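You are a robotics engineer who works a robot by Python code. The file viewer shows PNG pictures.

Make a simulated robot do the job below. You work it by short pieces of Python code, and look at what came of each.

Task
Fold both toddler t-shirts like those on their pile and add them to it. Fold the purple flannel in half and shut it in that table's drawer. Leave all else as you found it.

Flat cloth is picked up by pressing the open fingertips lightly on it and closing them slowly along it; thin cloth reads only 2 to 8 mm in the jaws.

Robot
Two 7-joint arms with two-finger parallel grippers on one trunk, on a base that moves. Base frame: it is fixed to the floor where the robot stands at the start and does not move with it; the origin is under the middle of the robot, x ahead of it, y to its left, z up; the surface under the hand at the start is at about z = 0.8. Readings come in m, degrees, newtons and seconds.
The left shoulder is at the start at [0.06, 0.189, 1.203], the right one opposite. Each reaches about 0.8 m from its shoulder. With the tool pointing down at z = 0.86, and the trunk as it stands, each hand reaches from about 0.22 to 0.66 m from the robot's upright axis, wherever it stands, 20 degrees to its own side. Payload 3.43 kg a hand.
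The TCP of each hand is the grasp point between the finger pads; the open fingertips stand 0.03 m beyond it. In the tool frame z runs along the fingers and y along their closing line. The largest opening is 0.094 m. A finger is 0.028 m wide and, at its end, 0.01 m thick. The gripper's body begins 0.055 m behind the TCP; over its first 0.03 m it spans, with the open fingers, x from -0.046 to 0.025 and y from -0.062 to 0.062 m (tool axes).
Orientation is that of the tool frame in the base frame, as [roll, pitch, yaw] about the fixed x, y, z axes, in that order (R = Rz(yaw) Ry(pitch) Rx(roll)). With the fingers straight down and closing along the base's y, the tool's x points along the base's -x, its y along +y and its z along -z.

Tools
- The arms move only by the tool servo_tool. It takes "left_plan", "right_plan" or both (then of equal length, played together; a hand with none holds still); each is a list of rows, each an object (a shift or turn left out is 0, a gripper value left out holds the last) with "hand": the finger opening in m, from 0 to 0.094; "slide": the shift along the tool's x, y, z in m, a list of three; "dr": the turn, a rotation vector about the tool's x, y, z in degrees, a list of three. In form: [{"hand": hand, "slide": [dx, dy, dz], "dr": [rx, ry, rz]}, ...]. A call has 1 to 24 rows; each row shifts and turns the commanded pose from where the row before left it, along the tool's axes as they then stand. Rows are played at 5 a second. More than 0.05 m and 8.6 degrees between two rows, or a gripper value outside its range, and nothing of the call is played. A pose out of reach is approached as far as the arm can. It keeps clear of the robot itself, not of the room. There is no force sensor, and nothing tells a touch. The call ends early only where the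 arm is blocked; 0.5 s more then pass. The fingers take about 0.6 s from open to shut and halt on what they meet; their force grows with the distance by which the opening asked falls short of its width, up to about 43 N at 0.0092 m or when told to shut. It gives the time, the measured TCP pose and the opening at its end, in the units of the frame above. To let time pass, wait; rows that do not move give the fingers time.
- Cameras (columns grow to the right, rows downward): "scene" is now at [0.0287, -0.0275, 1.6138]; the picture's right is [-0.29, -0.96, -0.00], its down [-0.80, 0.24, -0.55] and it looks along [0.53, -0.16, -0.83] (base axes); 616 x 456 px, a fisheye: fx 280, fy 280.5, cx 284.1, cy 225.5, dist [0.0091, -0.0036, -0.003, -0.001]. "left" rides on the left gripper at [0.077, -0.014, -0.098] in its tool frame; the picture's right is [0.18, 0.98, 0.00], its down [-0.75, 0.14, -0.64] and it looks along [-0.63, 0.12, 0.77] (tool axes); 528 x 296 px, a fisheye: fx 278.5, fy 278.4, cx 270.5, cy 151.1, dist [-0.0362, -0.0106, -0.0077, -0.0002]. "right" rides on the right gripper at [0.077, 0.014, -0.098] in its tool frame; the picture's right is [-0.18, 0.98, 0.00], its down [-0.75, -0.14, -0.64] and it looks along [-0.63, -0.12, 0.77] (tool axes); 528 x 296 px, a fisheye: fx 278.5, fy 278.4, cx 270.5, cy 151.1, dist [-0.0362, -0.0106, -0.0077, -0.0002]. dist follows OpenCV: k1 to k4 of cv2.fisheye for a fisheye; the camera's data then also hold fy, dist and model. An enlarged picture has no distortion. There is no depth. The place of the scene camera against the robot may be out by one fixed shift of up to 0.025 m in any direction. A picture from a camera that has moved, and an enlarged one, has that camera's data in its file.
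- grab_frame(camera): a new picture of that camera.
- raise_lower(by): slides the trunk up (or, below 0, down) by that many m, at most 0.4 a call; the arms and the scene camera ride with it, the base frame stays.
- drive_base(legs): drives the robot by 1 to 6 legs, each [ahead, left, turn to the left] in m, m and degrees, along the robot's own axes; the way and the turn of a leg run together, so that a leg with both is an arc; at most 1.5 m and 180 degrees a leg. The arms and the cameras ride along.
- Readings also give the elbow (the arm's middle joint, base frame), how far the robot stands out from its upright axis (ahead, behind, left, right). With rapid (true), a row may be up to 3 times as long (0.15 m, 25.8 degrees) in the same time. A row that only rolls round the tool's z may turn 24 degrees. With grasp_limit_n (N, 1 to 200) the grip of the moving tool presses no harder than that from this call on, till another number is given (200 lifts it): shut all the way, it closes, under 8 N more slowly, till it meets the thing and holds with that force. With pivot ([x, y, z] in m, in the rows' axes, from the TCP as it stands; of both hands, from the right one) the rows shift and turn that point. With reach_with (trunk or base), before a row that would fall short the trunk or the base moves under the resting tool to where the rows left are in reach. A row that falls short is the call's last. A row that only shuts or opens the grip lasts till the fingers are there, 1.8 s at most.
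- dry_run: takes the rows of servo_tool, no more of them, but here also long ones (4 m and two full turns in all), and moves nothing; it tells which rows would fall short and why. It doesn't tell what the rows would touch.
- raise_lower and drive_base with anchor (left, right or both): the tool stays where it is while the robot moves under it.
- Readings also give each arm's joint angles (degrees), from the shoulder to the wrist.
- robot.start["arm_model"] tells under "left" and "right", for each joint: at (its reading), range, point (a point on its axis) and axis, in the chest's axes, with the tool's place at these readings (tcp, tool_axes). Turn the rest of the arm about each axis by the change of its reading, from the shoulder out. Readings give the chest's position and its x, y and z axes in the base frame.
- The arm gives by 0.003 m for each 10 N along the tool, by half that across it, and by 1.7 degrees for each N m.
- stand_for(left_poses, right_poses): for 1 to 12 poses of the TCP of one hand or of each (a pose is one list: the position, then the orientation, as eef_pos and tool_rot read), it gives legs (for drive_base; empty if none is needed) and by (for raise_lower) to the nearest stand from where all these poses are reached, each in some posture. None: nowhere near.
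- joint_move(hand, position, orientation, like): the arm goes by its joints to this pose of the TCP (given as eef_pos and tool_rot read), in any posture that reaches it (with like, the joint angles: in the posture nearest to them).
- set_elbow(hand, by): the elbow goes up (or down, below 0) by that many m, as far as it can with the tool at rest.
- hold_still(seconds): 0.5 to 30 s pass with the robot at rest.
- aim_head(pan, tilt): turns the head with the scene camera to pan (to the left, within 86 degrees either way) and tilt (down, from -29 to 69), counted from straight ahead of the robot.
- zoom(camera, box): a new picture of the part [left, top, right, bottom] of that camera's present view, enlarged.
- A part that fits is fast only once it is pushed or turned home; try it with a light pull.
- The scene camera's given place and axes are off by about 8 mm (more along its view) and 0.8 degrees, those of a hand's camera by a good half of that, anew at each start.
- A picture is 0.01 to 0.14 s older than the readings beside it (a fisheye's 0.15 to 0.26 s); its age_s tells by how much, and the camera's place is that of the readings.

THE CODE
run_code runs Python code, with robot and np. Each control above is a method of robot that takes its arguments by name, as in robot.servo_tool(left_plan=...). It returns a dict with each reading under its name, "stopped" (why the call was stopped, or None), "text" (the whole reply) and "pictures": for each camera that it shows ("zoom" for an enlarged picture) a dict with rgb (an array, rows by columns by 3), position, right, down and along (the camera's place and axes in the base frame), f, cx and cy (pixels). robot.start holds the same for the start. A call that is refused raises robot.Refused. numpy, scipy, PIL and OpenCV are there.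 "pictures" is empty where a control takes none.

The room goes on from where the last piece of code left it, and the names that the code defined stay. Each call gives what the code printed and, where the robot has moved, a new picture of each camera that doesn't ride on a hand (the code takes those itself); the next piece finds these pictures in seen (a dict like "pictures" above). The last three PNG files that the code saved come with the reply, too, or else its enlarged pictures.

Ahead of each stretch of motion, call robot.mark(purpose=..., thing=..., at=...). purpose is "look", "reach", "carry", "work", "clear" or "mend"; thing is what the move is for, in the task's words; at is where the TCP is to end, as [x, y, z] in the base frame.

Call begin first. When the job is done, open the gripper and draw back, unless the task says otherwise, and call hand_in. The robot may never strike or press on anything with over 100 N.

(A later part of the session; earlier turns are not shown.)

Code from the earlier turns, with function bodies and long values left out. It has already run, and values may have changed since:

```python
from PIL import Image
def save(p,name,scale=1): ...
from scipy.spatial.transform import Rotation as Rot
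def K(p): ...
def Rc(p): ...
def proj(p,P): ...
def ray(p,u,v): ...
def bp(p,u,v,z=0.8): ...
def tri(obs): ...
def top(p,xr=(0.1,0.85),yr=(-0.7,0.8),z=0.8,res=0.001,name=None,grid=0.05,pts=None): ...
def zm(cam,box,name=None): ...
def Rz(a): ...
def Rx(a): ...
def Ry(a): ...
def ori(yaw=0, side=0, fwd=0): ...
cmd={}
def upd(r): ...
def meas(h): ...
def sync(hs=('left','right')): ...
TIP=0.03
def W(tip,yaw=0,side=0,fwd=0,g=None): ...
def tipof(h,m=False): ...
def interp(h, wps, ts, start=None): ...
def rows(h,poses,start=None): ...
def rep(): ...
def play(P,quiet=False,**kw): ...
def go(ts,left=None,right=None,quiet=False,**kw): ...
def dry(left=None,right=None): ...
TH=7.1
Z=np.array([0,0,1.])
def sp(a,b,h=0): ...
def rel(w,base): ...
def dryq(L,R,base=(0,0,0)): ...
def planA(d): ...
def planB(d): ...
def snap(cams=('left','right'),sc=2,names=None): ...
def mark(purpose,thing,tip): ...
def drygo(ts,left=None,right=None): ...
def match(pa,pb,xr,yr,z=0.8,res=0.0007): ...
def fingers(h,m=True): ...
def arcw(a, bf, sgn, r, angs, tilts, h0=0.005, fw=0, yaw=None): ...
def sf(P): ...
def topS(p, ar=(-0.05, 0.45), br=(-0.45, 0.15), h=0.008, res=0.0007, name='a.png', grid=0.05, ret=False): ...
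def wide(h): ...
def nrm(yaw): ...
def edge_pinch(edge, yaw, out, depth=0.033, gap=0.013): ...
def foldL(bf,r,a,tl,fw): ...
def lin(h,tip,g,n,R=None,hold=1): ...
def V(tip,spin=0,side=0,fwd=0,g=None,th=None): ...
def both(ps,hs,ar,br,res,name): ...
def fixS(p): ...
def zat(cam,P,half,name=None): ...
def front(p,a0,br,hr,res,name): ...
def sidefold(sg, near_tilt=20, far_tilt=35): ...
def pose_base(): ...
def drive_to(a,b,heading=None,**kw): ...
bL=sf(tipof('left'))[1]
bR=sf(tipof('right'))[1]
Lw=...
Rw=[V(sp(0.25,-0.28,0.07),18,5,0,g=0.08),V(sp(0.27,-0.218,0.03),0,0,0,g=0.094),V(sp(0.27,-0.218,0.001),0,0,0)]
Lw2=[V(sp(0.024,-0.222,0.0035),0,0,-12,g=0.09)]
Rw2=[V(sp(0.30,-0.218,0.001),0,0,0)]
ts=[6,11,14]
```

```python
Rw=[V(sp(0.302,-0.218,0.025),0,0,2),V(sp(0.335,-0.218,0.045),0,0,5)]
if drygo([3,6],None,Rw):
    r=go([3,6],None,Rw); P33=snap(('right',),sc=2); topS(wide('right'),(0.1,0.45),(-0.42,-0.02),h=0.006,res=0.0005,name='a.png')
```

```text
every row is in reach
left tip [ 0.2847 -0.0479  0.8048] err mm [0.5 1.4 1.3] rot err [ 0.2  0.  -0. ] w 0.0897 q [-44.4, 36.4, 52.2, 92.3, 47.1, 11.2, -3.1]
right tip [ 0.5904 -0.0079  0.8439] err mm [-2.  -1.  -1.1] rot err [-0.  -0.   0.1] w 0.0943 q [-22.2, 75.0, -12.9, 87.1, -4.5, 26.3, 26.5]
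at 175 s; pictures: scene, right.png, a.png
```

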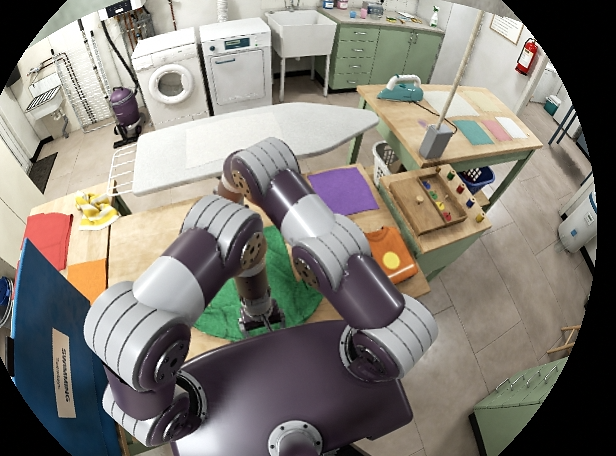

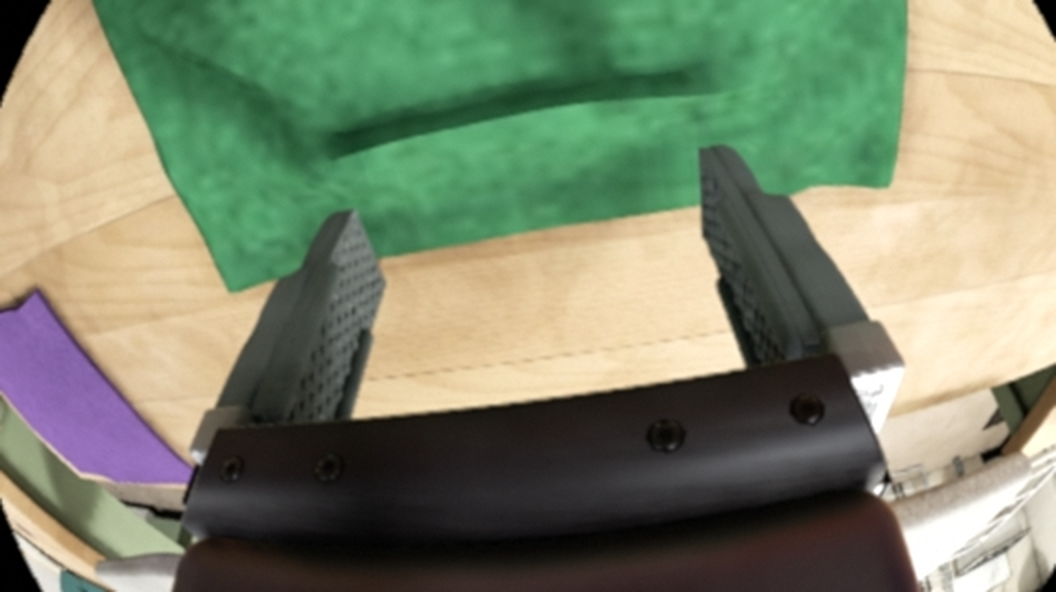

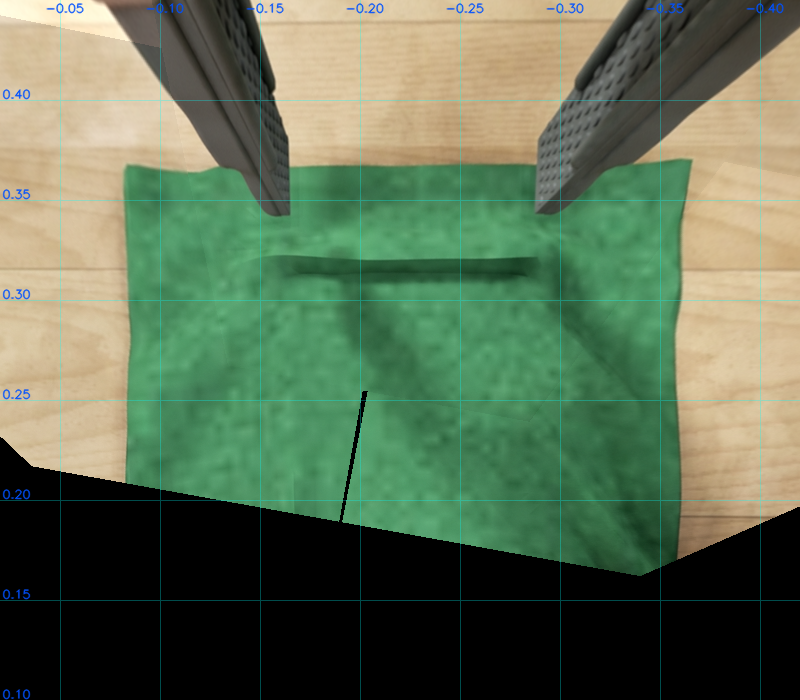

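```python
Rw=[V(sp(0.358,-0.218,0.022),0,0,2),V(sp(0.36,-0.218,0.001),0,0,0),V(sp(0.377,-0.218,0.001),0,0,1),V(sp(0.379,-0.215,0.025),0,0,3)]
ts=[3,6,10,13]
Lw2=[V(sp(0.026,-0.22,0.03),0,0,-12,g=0.085),V(sp(0.08,-0.10,0.07),-15,0,-5,g=0.06),V(sp(0.115,-0.02,0.055),-28,0,0,g=0.046)]
Rw2=[V(sp(0.378,-0.205,0.04),0,0,5,g=0.08),V(sp(0.365,-0.15,0.05),0,3,9,g=0.06),V(sp(0.35,-0.095,0.045),0,4,11,g=0.046)]
if drygo(ts,None,Rw):
    r=go(ts,None,Rw)
    if drygo([3,8,13],Lw2,Rw2):
        mark('reach','green toddler t-shirt',sp(0.115,-0.02,0))
        r=go([3,8,13],Lw2,Rw2); P34=snap(sc=0)
        both([wide('left'),wide('right')],[0.006,0.006],(-0.05,0.42),(-0.48,0.08),0.0008,'b.png'); zm('scene',[140,200,340,350],'c.png'); Image.fromarray(np.hstack([P34['left']['rgb'],P34['right']['rgb']])).save('a.png')
```

```text
every row is in reach
left tip [ 0.2847 -0.0479  0.8048] err mm [0.5 1.4 1.3] rot err [ 0.2  0.  -0. ] w 0.0897 q [-44.4, 36.4, 52.2, 92.3, 47.1, 11.3, -3.1]
right tip [6.350e-01 7.000e-04 8.253e-01] err mm [-0.6 -0.7  0.3] rot err [-0.2  0.2 -0. ] w 0.0943 q [-20.3, 86.6, -15.2, 65.9, -1.9, 40.0, 22.2]
every row is in reach
left tip [0.3483 0.1633 0.855 ] err mm [-1.4  0.9 -0. ] rot err [ 0.1 -0.1 -0.1] w 0.0461 q [0.2, 19.8, 56.8, 104.8, 5.0, -1.6, -33.7]
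right tip [0.5909 0.1158 0.8452] err mm [-1.  -1.1  0.2] rot err [-0.1  0.3  0.1] w 0.0458 q [-33.4, 81.7, -13.1, 70.7, -5.7, 29.6, 38.8]
at 182 s; pictures: scene, b.png, c.png, a.png
```

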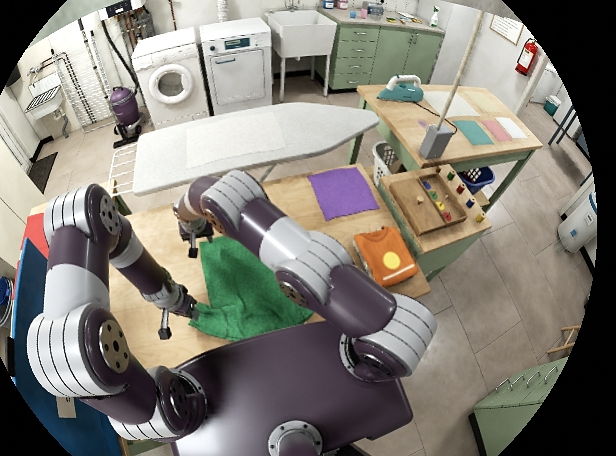

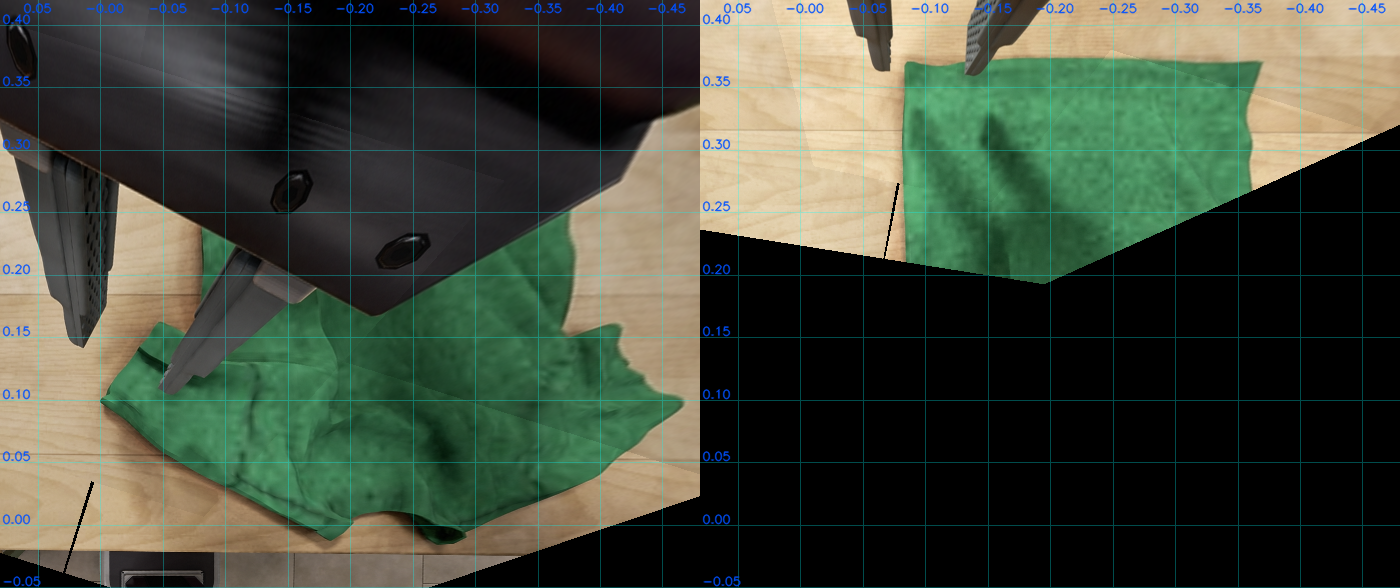

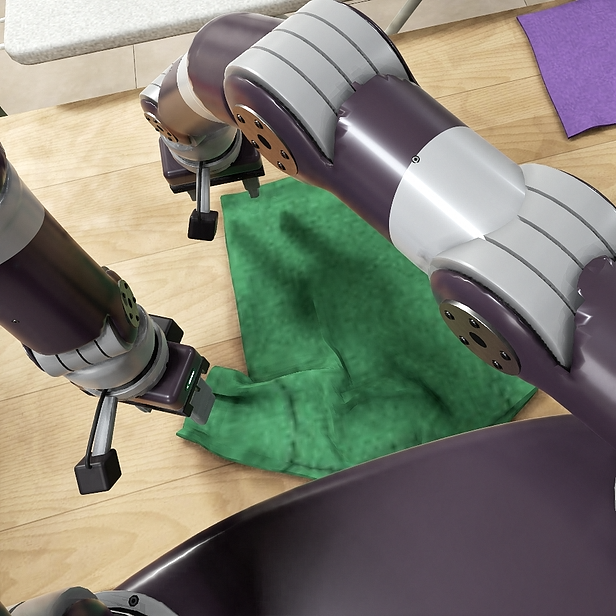

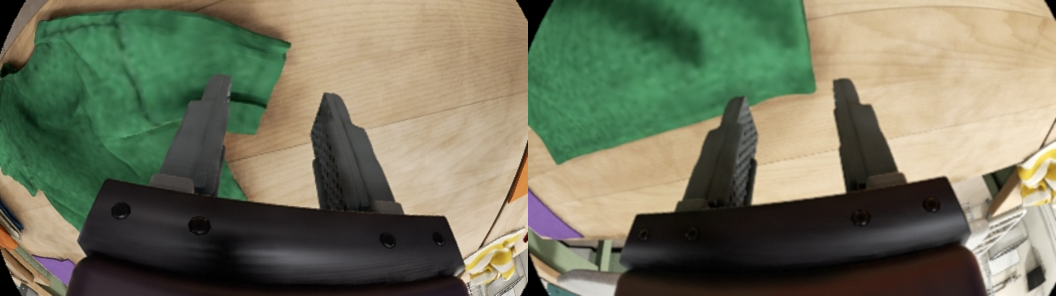

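```python
cL,sL,wL=edge_pinch(sp(0.117,-0.015),TH-33,1); cR,sR,wR=edge_pinch(sp(0.344,-0.083),TH,1)
def mk(f):
    hz=-0.0008+0.014*np.sin(np.radians(f))*0.8
    return hz,[W(cL+0.025*Z,TH-33,g=wL),W(cL+0.0003*Z,TH-33)],[W(cR+0.025*Z,TH,0,f+3,g=wR),W(cR+hz*Z,TH,0,f)]
for f in (0,2,4,6,8,10,12):
    hz,Lw,Rw=mk(f); t=dryq(Lw,Rw); print(f,t)
    if 'every' in t: break
f+=1; hz,Lw,Rw=mk(f)
aS=sf(sL)[0]; rS=sf(sL)[1]-0.002+0.139; print(sf(sL),sf(sR),rS)
L2=[W(sp(aS,-0.139+rS*np.cos(np.radians(t)),0.005+rS*np.sin(np.radians(t))),TH+y,s,0) for t,y,s in zip([25,55,90,125,163],[-30,-20,0,14,20],[0,0,4,10,15])]
R2=[W(sp(0.344,-0.143+0.029*np.cos(np.radians(t)),0.005+0.029*np.sin(np.radians(t))),TH,s,ff) for t,s,ff in zip([25,50,85,115,138],[1,6,16,29,42],[f+1,f+2,f+1,f,f-1])]
print(dryq(Lw+L2,Rw+R2))
if drygo([3,6],Lw,Rw):
    r=go([3,6],Lw,Rw); Pa=snap(sc=0)
    r=play({'left':lin('left',cL+0.5*(sL-cL)+0.0003*Z,0,7),'right':lin('right',cR+0.5*(sR-cR)+hz*Z,0,7)}); P35=snap(sc=0)
    Image.fromarray(np.vstack([np.hstack([Pa['left']['rgb'],Pa['right']['rgb']]),np.hstack([P35['left']['rgb'],P35['right']['rgb']])])).save('a.png')
    b1=zm('left',[190,10,370,190]); b2=zm('right',[170,10,350,190]); Image.fromarray(np.hstack([b1['rgb'],b2['rgb']])).save('b.png')
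```

```text
0 every row is in reach
[ 0.1001 -0.041   0.    ] [ 0.344 -0.114  0.   ] 0.096
every row is in reach
every row is in reach
left tip [0.3457 0.1581 0.8015] err mm [-1.1 -0.4  1.2] rot err [-0.3 -0.3  0.1] w 0.0459 q [-0.2, 32.4, 53.7, 102.2, -1.5, -8.7, -31.6]
right tip [0.5846 0.1179 0.8031] err mm [-1.3 -0.4  3.7] rot err [ 0.  -0.2 -0. ] w 0.0455 q [-33.1, 97.9, -17.2, 45.4, -1.0, 52.9, 33.9]
left tip [0.3416 0.1502 0.8027] err mm [-0.5  1.1  2.4] rot err [ 0.  -0.2 -0.1] w 0.0038 q [-2.4, 31.8, 54.5, 102.7, 0.3, -9.3, -31.3]
right tip [0.5866 0.1089 0.8029] err mm [-0.6  1.1  3.5] rot err [ 0.  -0.2  0.2] w 0.0077 q [-32.2, 95.9, -16.7, 49.3, -0.9, 50.3, 32.9]
at 186 s; pictures: scene, a.png, b.png
```

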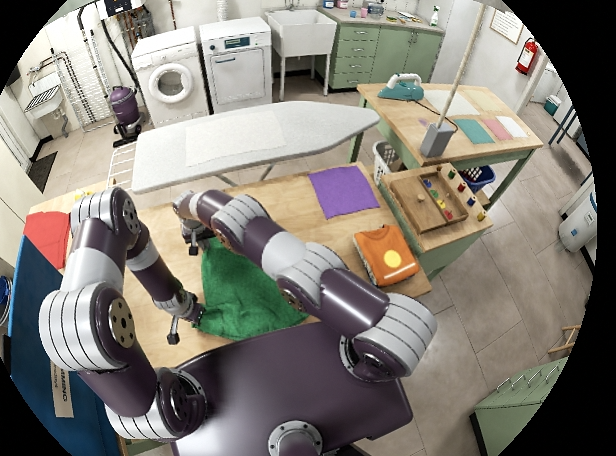

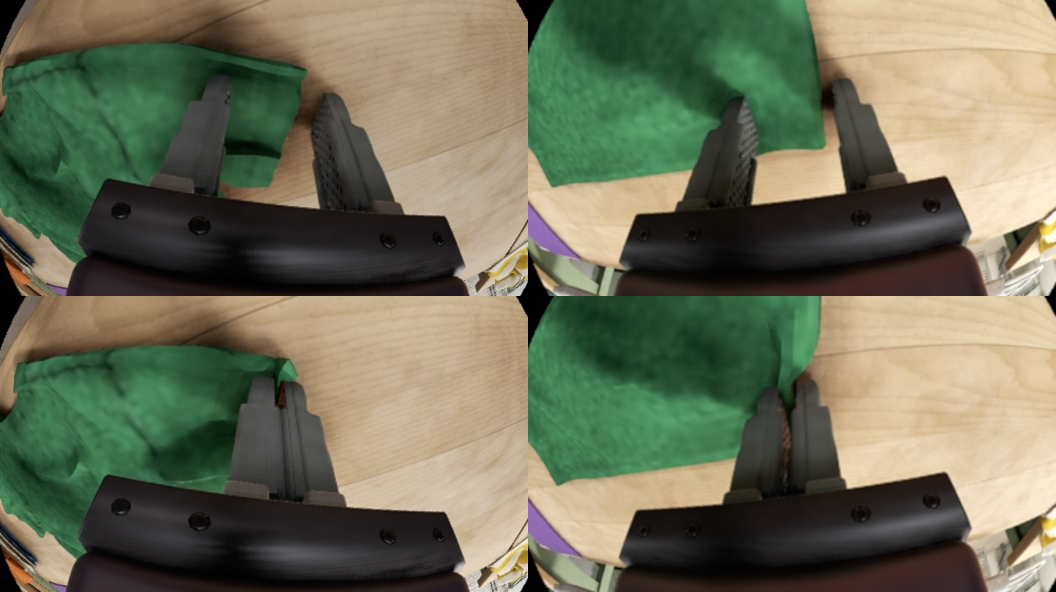

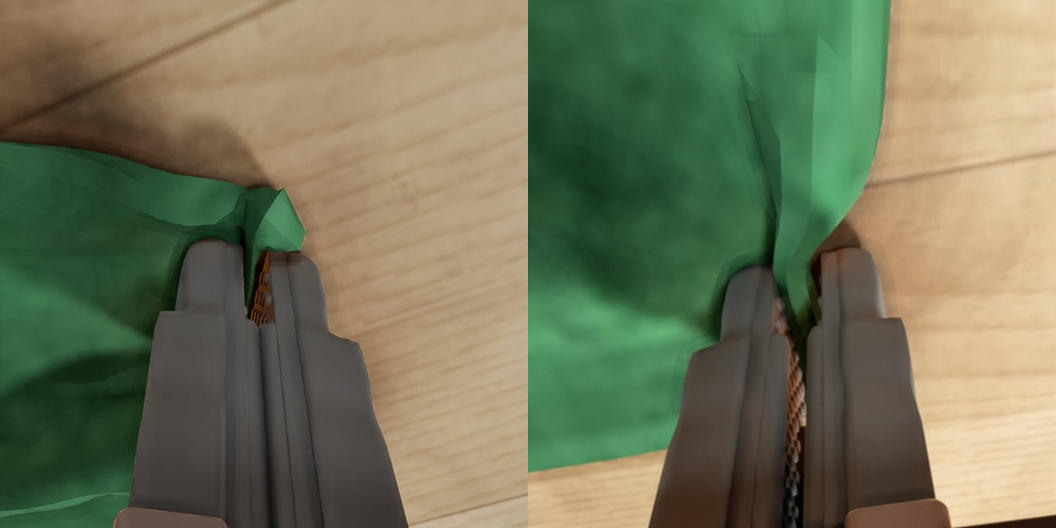

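```python
print(sf(tipof('left')),sf(tipof('right')))
aS=0.104; rS=0.099
L2=[W(sp(aS,-0.135+rS*np.cos(np.radians(t)),0.005+rS*np.sin(np.radians(t))),TH+y,s,0) for t,y,s in zip([25,55,90,125,163],[-30,-20,0,14,20],[0,0,4,10,15])]
R2=[W(sp(0.346,-0.139+0.035*np.cos(np.radians(t)),0.005+0.035*np.sin(np.radians(t))),TH,s,ff) for t,s,ff in zip([25,50,85,115,140],[1,6,16,29,42],[3,5,4,2,0])]
ts=[2,5,8,11,15]
if drygo(ts,L2,R2):
    mark('work','green toddler t-shirt',L2[-1][0])
    r=go(ts,L2,R2); P36=snap(sc=0)
    both([wide('left'),wide('right')],[0.008,0.008],(-0.05,0.42),(-0.48,0.0),0.0007,'b.png'); zm('scene',[140,200,340,350],'c.png'); Image.fromarray(np.hstack([P36['left']['rgb'],P36['right']['rgb']])).save('a.png')
```

```text
[ 0.1058 -0.0322  0.0003] [ 0.344  -0.1035 -0.0006]
every row is in reach
left tip [ 0.3643 -0.0462  0.8332] err mm [-0.3  0.8 -0.7] rot err [ 0.3 -0.1  0.1] w 0.0034 q [-46.3, 67.9, -12.7, 117.6, 162.8, -21.9, -97.1]
right tip [0.5957 0.0458 0.8281] err mm [-1.1 -0.3  0.7] rot err [-0.3  0.1  0. ] w 0.0032 q [-9.2, 85.4, -11.2, 77.3, 68.4, 44.8, -48.2]
at 191 s; pictures: scene, b.png, c.png, a.png
```

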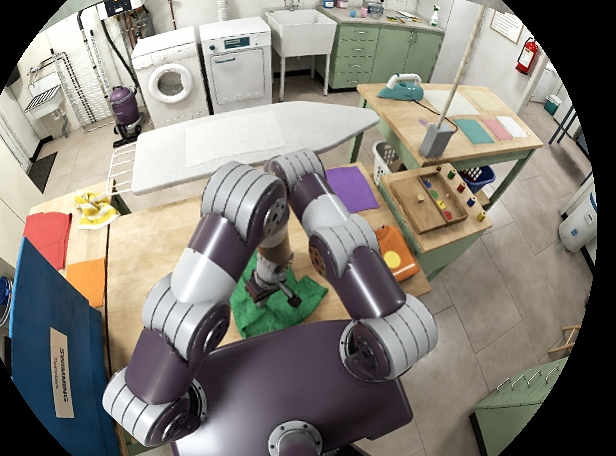

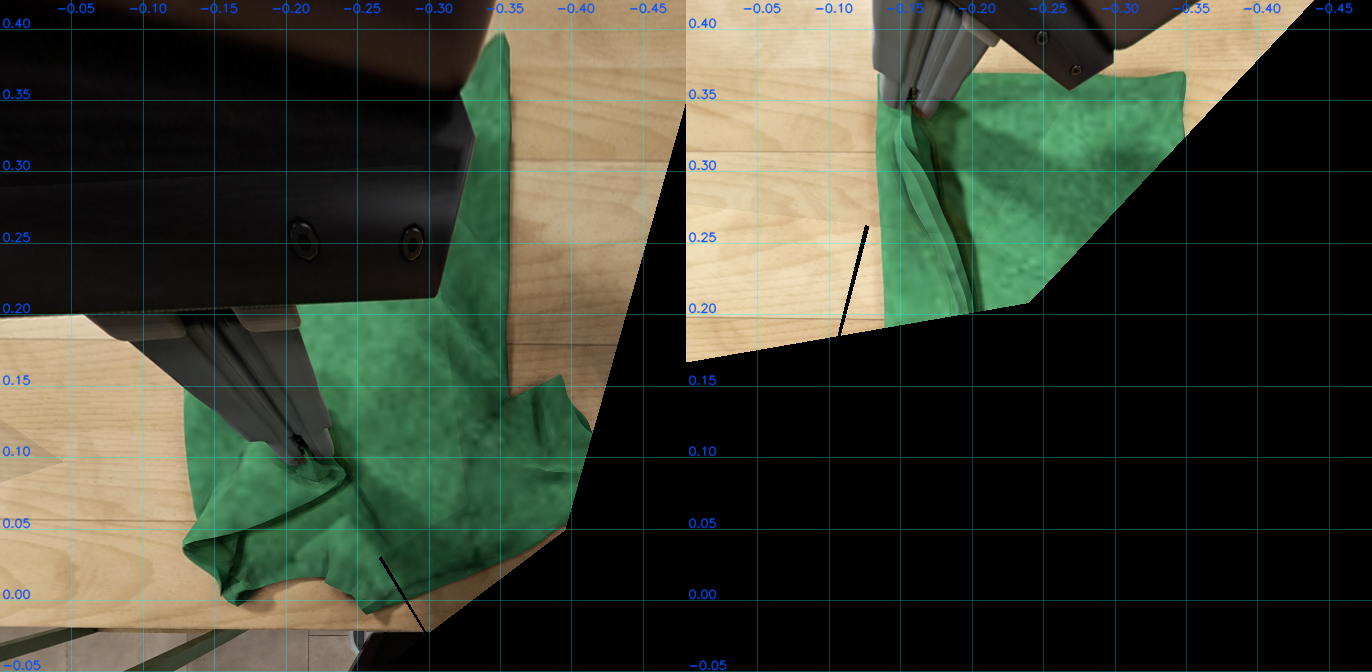

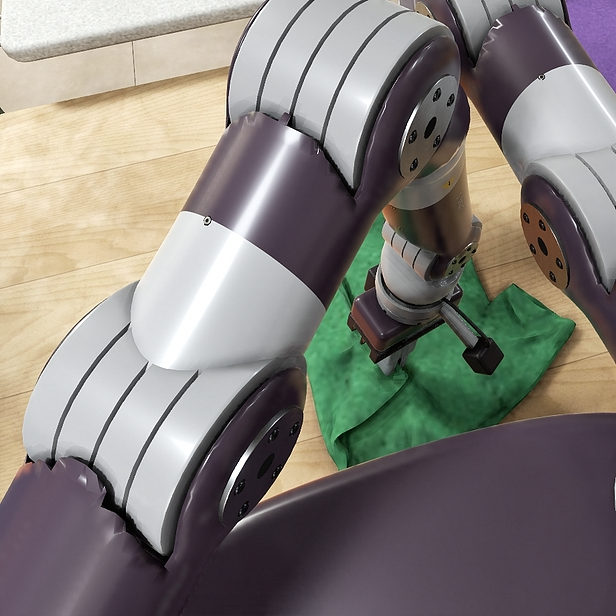

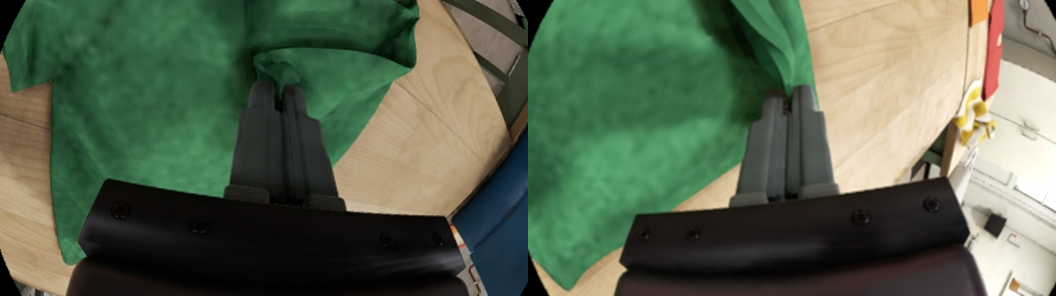

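```python
Lw=[V(sp(0.104,-0.232,0.027),19,12,0,g=0.02),V(sp(0.105,-0.255,0.018),17,6,0,g=0.016),V(sp(0.108,-0.29,0.016),14,0,0,g=0.014),V(sp(0.13,-0.285,0.055),8,-5,2,g=0.025),V(sp(0.24,-0.27,0.075),0,-8,4,g=0.04),V(sp(0.34,-0.335,0.05),0,-4,9,g=0.046)]
Rw=[V(sp(0.346,-0.169,0.028),0,42,0,g=0.022),V(sp(0.346,-0.205,0.032),0,36,0),V(sp(0.335,-0.28,0.07),5,25,0,g=0.03),V(sp(0.29,-0.38,0.09),12,14,0,g=0.04),V(sp(0.19,-0.43,0.08),22,6,0,g=0.046),V(sp(0.125,-0.42,0.055),30,0,0)]
ts=[2,5,9,13,18,24]
if drygo(ts,Lw,Rw):
    mark('reach','green toddler t-shirt',sp(0.125,-0.42,0))
    r=go(ts,Lw,Rw); P37=snap(sc=0)
    both([wide('left'),wide('right')],[0.006,0.006],(-0.05,0.42),(-0.52,-0.04),0.0007,'b.png'); zm('scene',[160,200,360,350],'c.png'); Image.fromarray(np.hstack([P37['left']['rgb'],P37['right']['rgb']])).save('a.png')
```

```text
left hand would fall short: row 12, 13, 14, 15, 16, 17, 18 (row 12: joint 5 at its end (1 is at the shoulder); short by 0.009 m and 1.0 degrees; no clear posture reaches the last pose from here; it does with the base 0.071 m ahead and -0.071 to the left; with reach_with the robot looks for a place from which the rows are in reach)
at 191 s; pictures: scene
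```

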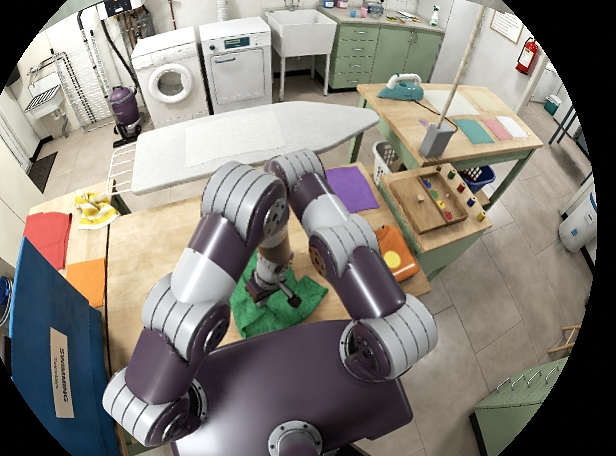

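```python
ts=[2,5,9,13,17,22]
for sd in (8,12,15,18):
    Lw=[V(sp(0.104,-0.232,0.027),19,14,0,g=0.02),V(sp(0.105,-0.255,0.019),17,max(sd,12),1,g=0.016),V(sp(0.108,-0.285,0.017),14,sd,2,g=0.014),V(sp(0.115,-0.28,0.05),8,sd,4,g=0.025),V(sp(0.14,-0.25,0.09),0,sd,10,g=0.04),V(sp(0.16,-0.23,0.12),0,sd,14,g=0.046)]
    if drygo(ts,Lw,Rw):
        mark('reach','green toddler t-shirt',sp(0.125,-0.42,0))
        r=go(ts,Lw,Rw); P37=snap(sc=0)
        both([wide('left'),wide('right')],[0.006,0.006],(-0.05,0.42),(-0.52,-0.04),0.0007,'b.png'); zm('scene',[160,200,360,350],'c.png'); Image.fromarray(np.hstack([P37['left']['rgb'],P37['right']['rgb']])).save('a.png')
        break
```

```text
every row is in reach
left tip [ 0.4198 -0.0394  0.9191] err mm [-0.4  1.  -0.9] rot err [ 0.1 -0.   0.1] w 0.0454 q [-45.7, 43.0, 2.0, 123.7, 112.9, -16.9, -70.0]
right tip [ 0.4068 -0.2345  0.8548] err mm [-2.2 -1.2 -0.2] rot err [ 0.1 -0.1 -0. ] w 0.0454 q [4.5, 20.2, 53.6, 106.1, 66.5, 0.0, -100.7]
at 197 s; pictures: scene, b.png, c.png, a.png
```

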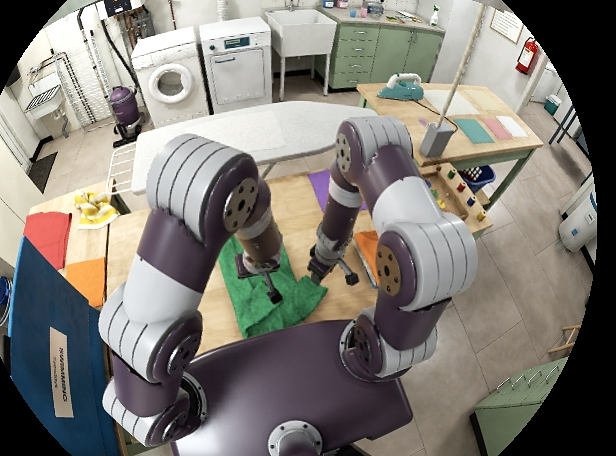

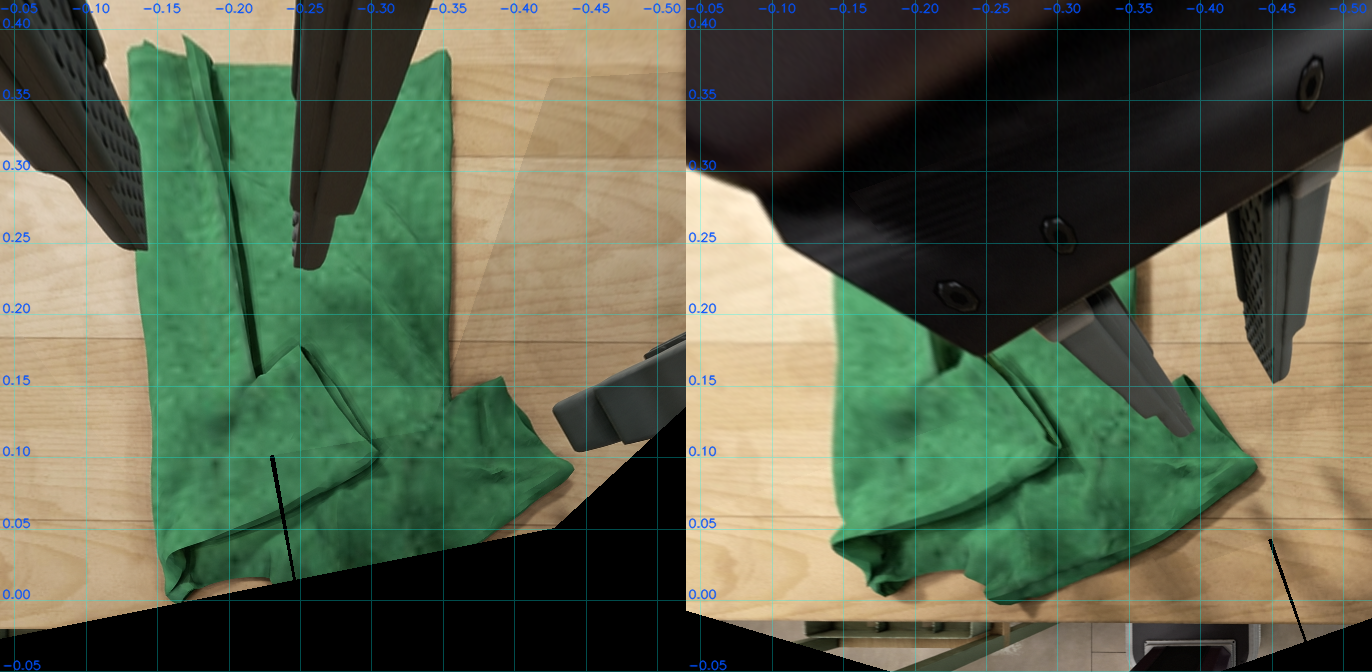

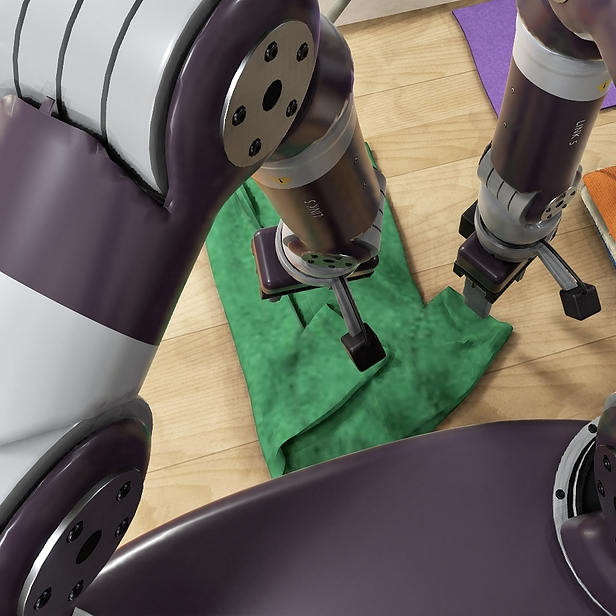

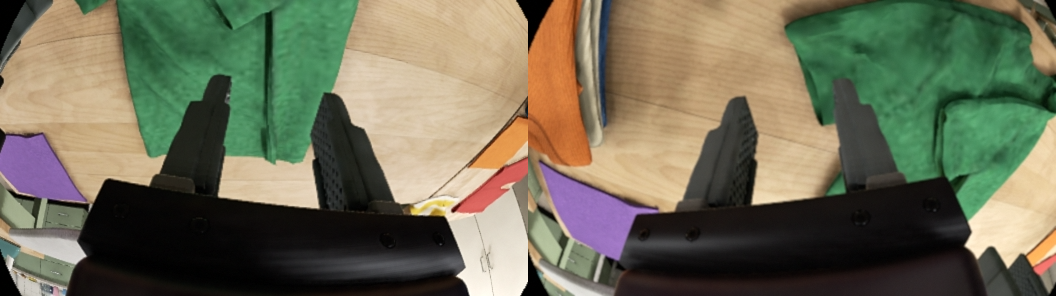

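```python
cL,sL,wL=edge_pinch(sp(0.35,-0.353),TH,-1); cR,sR,wR=edge_pinch(sp(0.113,-0.42),TH+36,-1)
print(sf(cL),sf(cR))
ok=None
for s1,f1 in [(4,14),(0,16),(0,22),(-5,20),(4,25),(-5,10)]:
    Lw=[V(sp(0.22,-0.27,0.11),0,s1,f1),V(sp(0.30,-0.32,0.08),0,s1/2-2,f1*0.8),W(cL+0.03*Z,TH,-1,6,g=wL),W(cL+0.001*Z,TH,-1,3)]
    Rw=[W(cR+0.05*Z,TH+31,g=wR),W(cR+0.04*Z,TH+34),W(cR+0.025*Z,TH+36),W(cR-0.0005*Z,TH+36)]
    print(s1,f1,end=' ')
    if drygo([4,8,13,17],Lw,Rw): ok=(Lw,Rw); break
```

```text
[ 0.35  -0.343  0.   ] [ 0.1071 -0.4119  0.    ]
4 14 left hand would fall short: row 9, 10, 11, 12, 13, 14, 15, 16 (row 9: joint 5 at its end (1 is at the shoulder); short by 0.018 m and 1.0 degrees; another posture of the arm reaches the last pose; with reach_with the robot looks for a place from which the rows are in reach)
0 16 left hand would fall short: row 9, 10, 11, 12, 13, 14, 15, 16 (row 9: joint 5 at its end (1 is at the shoulder); short by 0.013 m and 1.0 degrees; another posture of the arm reaches the last pose; with reach_with the robot looks for a place from which the rows are in reach)
0 22 left hand would fall short: row 11, 12, 13, 14, 15, 16 (row 11: joint 5 at its end (1 is at the shoulder); short by 0.016 m and 2.0 degrees; another posture of the arm reaches the last pose; with reach_with the robot looks for a place from which the rows are in reach)
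-5 20 left hand would fall short: row 10, 11, 12, 13, 14, 15, 16 (row 10: joint 5 at its end (1 is at the shoulder); short by 0.018 m and 2.0 degrees; another posture of the arm reaches the last pose; with reach_with the robot looks for a place from which the rows are in reach)
4 25 left hand would fall short: row 11, 12, 13, 14, 15, 16 (row 11: joint 5 at its end (1 is at the shoulder); short by 0.01 m and 2.0 degrees; another posture of the arm reaches the last pose; with reach_with the robot looks for a place from which the rows are in reach)
-5 10 left hand would fall short: row 5, 6, 7, 8, 9, 10, 11, 14, 15, 16 (row 5: joint 5 at its end (1 is at the shoulder); short by 0.021 m and 1.0 degrees; another posture of the arm reaches the last pose; with reach_with the robot looks for a place from which the rows are in reach)
at 197 s; pictures: scene
```

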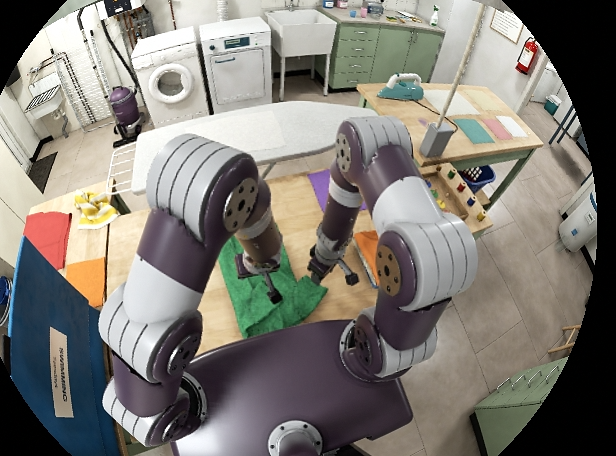

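```python
def jm(h,w,like=None):
    tip,R,g=w; kw=dict(hand=h,position=[float(x) for x in tip-TIP*R[:,2]],orientation=[float(x) for x in Rot.from_matrix(R).as_euler('xyz',degrees=True)])
    if like is not None: kw['like']=like
    r=upd(robot.joint_move(**kw)); print('stopped',r['stopped']); cmd[h]=(tip-TIP*R[:,2],R); rep(); return r
mark('reach','green toddler t-shirt',cL)
r=jm('left',V(sp(0.335,-0.33,0.085),0,-4,11),like=[-33,72,0,62,0,35,33]); P38=snap(('left',),sc=0)
topS(wide('left'),(0.1,0.45),(-0.45,-0.08),h=0.006,res=0.0006,name='a.png')
```

```text
stopped None
left tip [ 0.6049 -0.1166  0.8854] err mm [-1.2  1.3  0.4] rot err [0.1 0.2 0.3] w 0.0454 q [-34.8, 73.7, -14.7, 79.7, -5.8, 30.1, 39.7]
right tip [ 0.4069 -0.2346  0.8549] err mm [-2.1 -1.3 -0.1] rot err [ 0.1 -0.1 -0. ] w 0.0454 q [4.6, 19.9, 53.8, 106.1, 66.5, 0.0, -100.7]
at 200 s; pictures: scene, a.png
```

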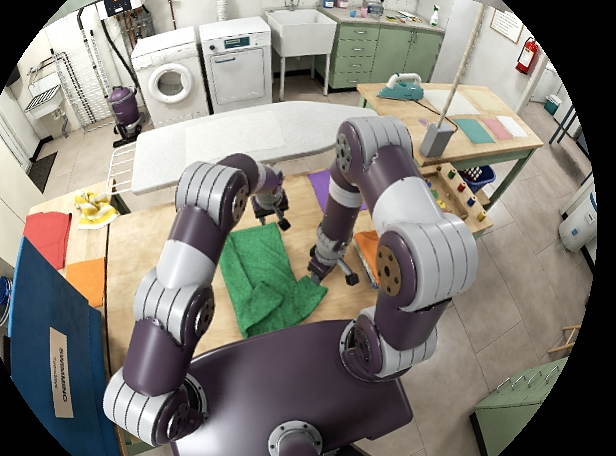

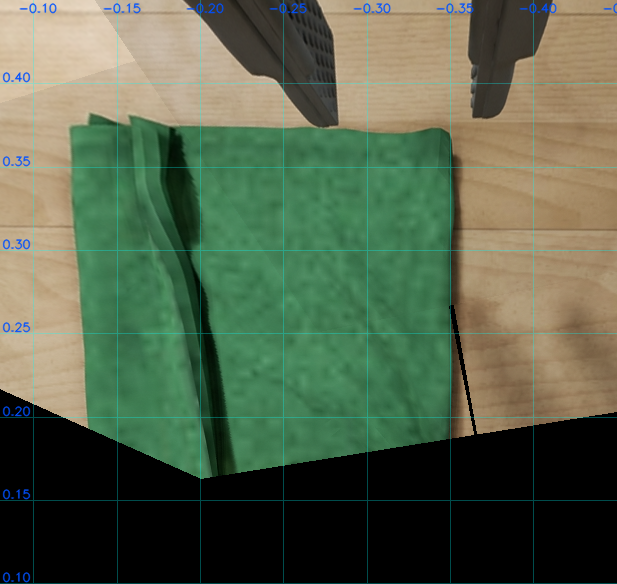

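```python
cL,sL,wL=edge_pinch(sp(0.348,-0.354),TH,-1)
def mk(f):
    hz=0.0003+0.014*np.sin(np.radians(f))*0.8
    return hz,[W(cL+0.03*Z,TH,0,f+3,g=wL),W(cL+hz*Z,TH,0,f)],[W(cR+0.025*Z,TH+36,g=wR),W(cR-0.0005*Z,TH+36)]
for f in (1,3,5,7,9):
    hz,Lw,Rw=mk(f)
    if drygo([4,7],Lw,Rw): break
aS=0.103; rS=0.096
R2=[W(sp(aS,-0.308-rS*np.cos(np.radians(t)),0.005+rS*np.sin(np.radians(t))),TH+y,-s,0) for t,y,s in zip([25,55,90,125,160],[32,20,0,-14,-20],[0,0,2,5,8])]
L2=[W(sp(0.348,-0.29-0.04*np.cos(np.radians(t)),0.005+0.04*np.sin(np.radians(t))),TH,-s,ff) for t,s,ff in zip([25,50,85,115,143],[1,6,16,29,42],[f+2,f+3,f+2,f,f-1])]
print(f,dryq(Lw+L2,Rw+R2))
r=go([4,7],Lw,Rw); Pa=snap(sc=0)
r=play({'left':lin('left',cL+0.5*(sL-cL)+hz*Z,0,7),'right':lin('right',cR+0.5*(sR-cR)-0.0005*Z,0,7)}); P39=snap(sc=0)
Image.fromarray(np.vstack([np.hstack([Pa['left']['rgb'],Pa['right']['rgb']]),np.hstack([P39['left']['rgb'],P39['right']['rgb']])])).save('a.png')
b1=zm('left',[190,10,370,190]); b2=zm('right',[170,10,350,190]); Image.fromarray(np.hstack([b1['rgb'],b2['rgb']])).save('b.png')
print(sf(tipof('left')),sf(tipof('right'))); drygo([2,5,8,11,15],L2,R2)
```

```text
left hand would fall short: row 6, 7 (row 6: joint 6 at its end (1 is at the shoulder); short by 0.007 m and 1.0 degrees; no clear posture reaches the last pose from here; it does with the base 0.1 m ahead and 0.0 to the left; it does with the tool turned by [-9.0, -12.0, 0.0] degrees about the base axes; with reach_with the robot looks for a place from which the rows are in reach)
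every row is in reach
3 every row is in reach
left tip [ 0.6204 -0.1297  0.8016] err mm [-0.4  0.5  0.8] rot err [ 0.2  0.1 -0.1] w 0.0454 q [-34.7, 100.9, -16.4, 37.3, -2.2, 55.8, 35.4]
right tip [ 0.388  -0.2291  0.8023] err mm [-2.2 -1.8  2.8] rot err [ 0.4 -0.1  0.1] w 0.0453 q [3.1, 15.8, 78.4, 85.6, 62.9, 0.3, -101.6]
left tip [ 0.6198 -0.1197  0.8039] err mm [0.4 0.2 3.1] rot err [ 0.1  0.2 -0.1] w 0.003 q [-33.9, 98.7, -15.9, 41.7, -2.1, 53.2, 34.7]
right tip [ 0.3833 -0.2223  0.802 ] err mm [ 0.3 -2.4  2.5] rot err [-0.1  0.   0.1] w 0.0031 q [1.0, 14.1, 80.3, 85.6, 63.6, -0.1, -100.1]
[ 0.348  -0.3335  0.0009] [ 0.101  -0.4034 -0.0005]
every row is in reach
at 204 s; pictures: scene, a.png, b.png
```

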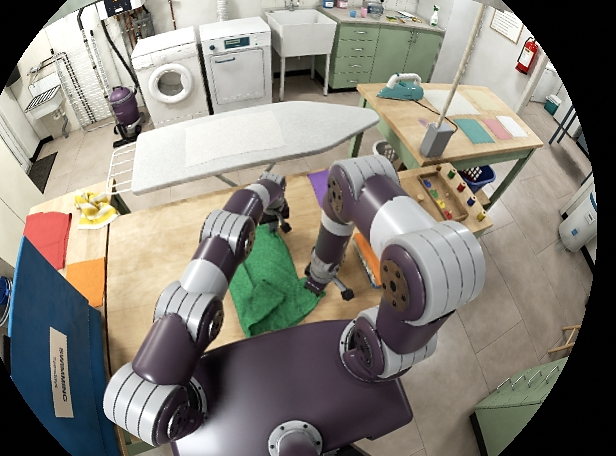

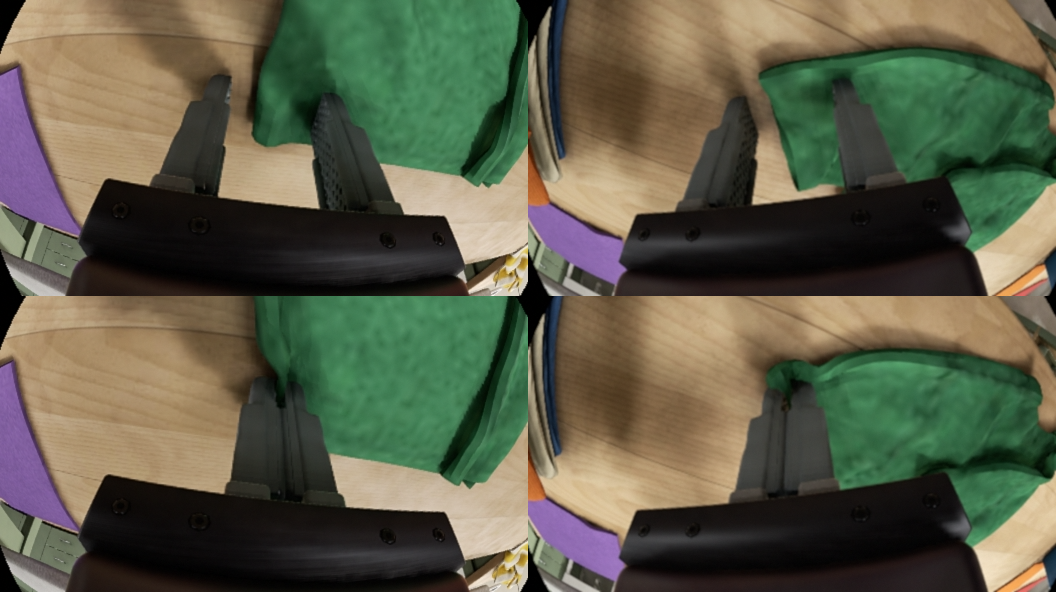

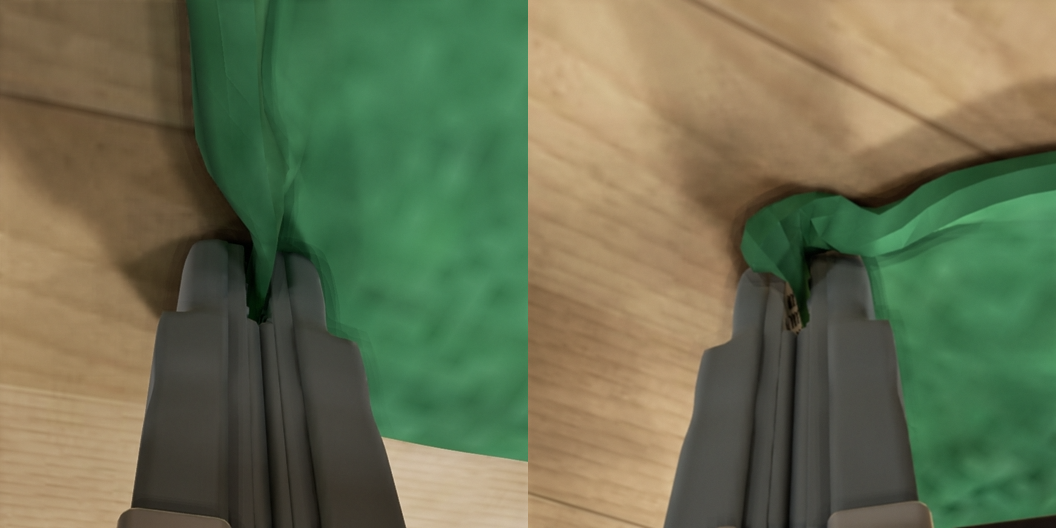

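```python
rS=0.09
R2=[W(sp(0.1,-0.314-rS*np.cos(np.radians(t)),0.005+rS*np.sin(np.radians(t))),TH+y,-s,0) for t,y,s in zip([25,55,90,125,160],[32,20,0,-14,-20],[0,0,2,5,8])]
L2=[W(sp(0.348,-0.296-0.037*np.cos(np.radians(t)),0.005+0.037*np.sin(np.radians(t))),TH,-s,ff) for t,s,ff in zip([25,50,85,115,143],[1,6,16,29,42],[5,6,5,3,2])]
ts=[2,5,8,11,15]
if drygo(ts,L2,R2):
    mark('work','green toddler t-shirt',R2[-1][0])
    r=go(ts,L2,R2); P40=snap(sc=0)
    both([wide('left'),wide('right')],[0.01,0.01],(-0.05,0.42),(-0.42,-0.04),0.0007,'b.png'); zm('scene',[160,200,360,350],'c.png'); Image.fromarray(np.hstack([P40['left']['rgb'],P40['right']['rgb']])).save('a.png')
```

```text
every row is in reach
left tip [ 0.6112 -0.053   0.8279] err mm [-0.1  0.4  0.7] rot err [-0.1 -0.1  0.2] w 0.0027 q [-10.8, 81.8, -4.6, 74.7, 72.1, 43.3, -50.3]
right tip [ 0.3584 -0.0477  0.8353] err mm [-2.  -0.5 -0.5] rot err [0.1 0.3 0.2] w 0.0033 q [-40.1, 63.0, -10.1, 129.3, 140.4, -6.2, -80.1]
at 208 s; pictures: scene, b.png, c.png, a.png
```

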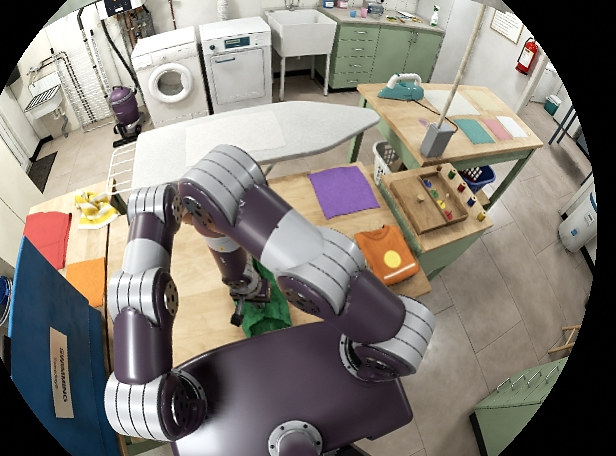

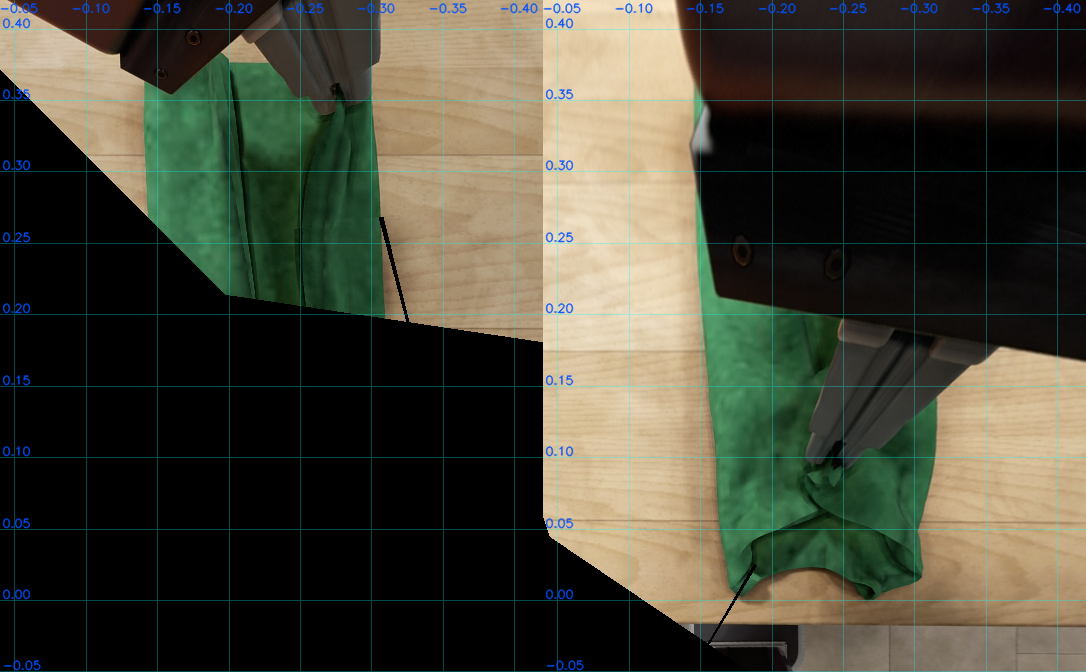

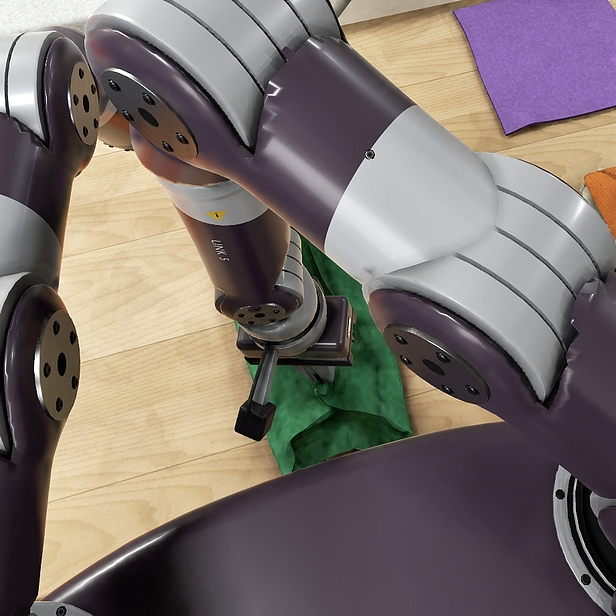

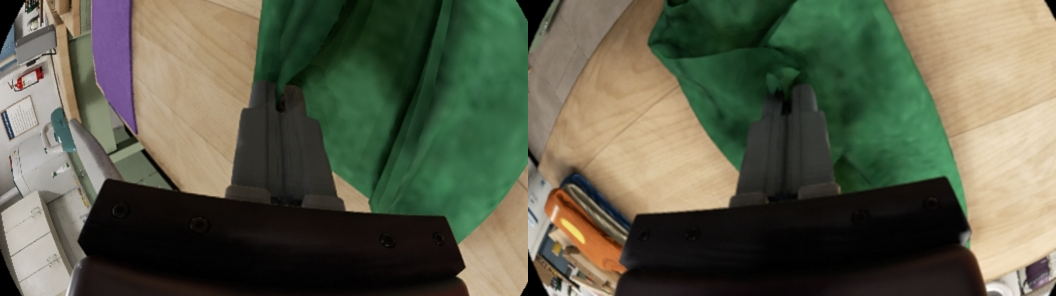

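```python
ts=[2,5,9,14,20]
Lw=[V(sp(0.348,-0.264,0.028),0,-42,2,g=0.022),V(sp(0.348,-0.235,0.03),0,-36,2),V(sp(0.335,-0.20,0.07),-8,-24,2,g=0.03),V(sp(0.24,-0.13,0.10),-35,-14,2,g=0.04),V(sp(0.12,-0.12,0.09),-70,-8,-3,g=0.046)]
done=False
for sd,fw in [(-8,0),(-8,4),(-5,6),(-10,6),(-12,8)]:
    Rw=[V(sp(0.1,-0.227,0.03),-19,-8,0,g=0.02),V(sp(0.1,-0.195,0.026),-17,sd,fw/2,g=0.018),V(sp(0.102,-0.19,0.06),-10,sd,fw,g=0.025),V(sp(0.11,-0.26,0.09),20,sd/2,fw,g=0.04),V(sp(0.12,-0.32,0.09),60,5,fw/2,g=0.046)]
    if drygo(ts,Lw,Rw): done=True; break
if done:
    mark('reach','green toddler t-shirt',sp(0.02,-0.18,0))
    r=go(ts,Lw,Rw); r=drive_to(-0.245,-0.23); P41=snap(sc=0)
    both([wide('left'),wide('right')],[0.012,0.012],(-0.05,0.42),(-0.42,-0.04),0.0007,'b.png'); zm('scene',[170,190,330,330],'c.png'); Image.fromarray(np.hstack([P41['left']['rgb'],P41['right']['rgb']])).save('a.png')
```

```text
every row is in reach
left tip [0.368  0.0644 0.8912] err mm [1.  0.6 1.2] rot err [ 0.  -0.1  0.1] w 0.0461 q [-13.9, 27.5, 31.2, 119.3, 71.1, 8.9, -127.7]
right tip [ 0.3898 -0.1359  0.8882] err mm [-1.8 -1.1 -1.8] rot err [-0.2  0.1  0.1] w 0.0463 q [-13.5, 19.0, 42.8, 115.7, 73.9, 4.8, -119.9]
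stopped None base [-0.2418 -0.233 ] 7.0
at 215 s; pictures: scene, b.png, c.png, a.png
```

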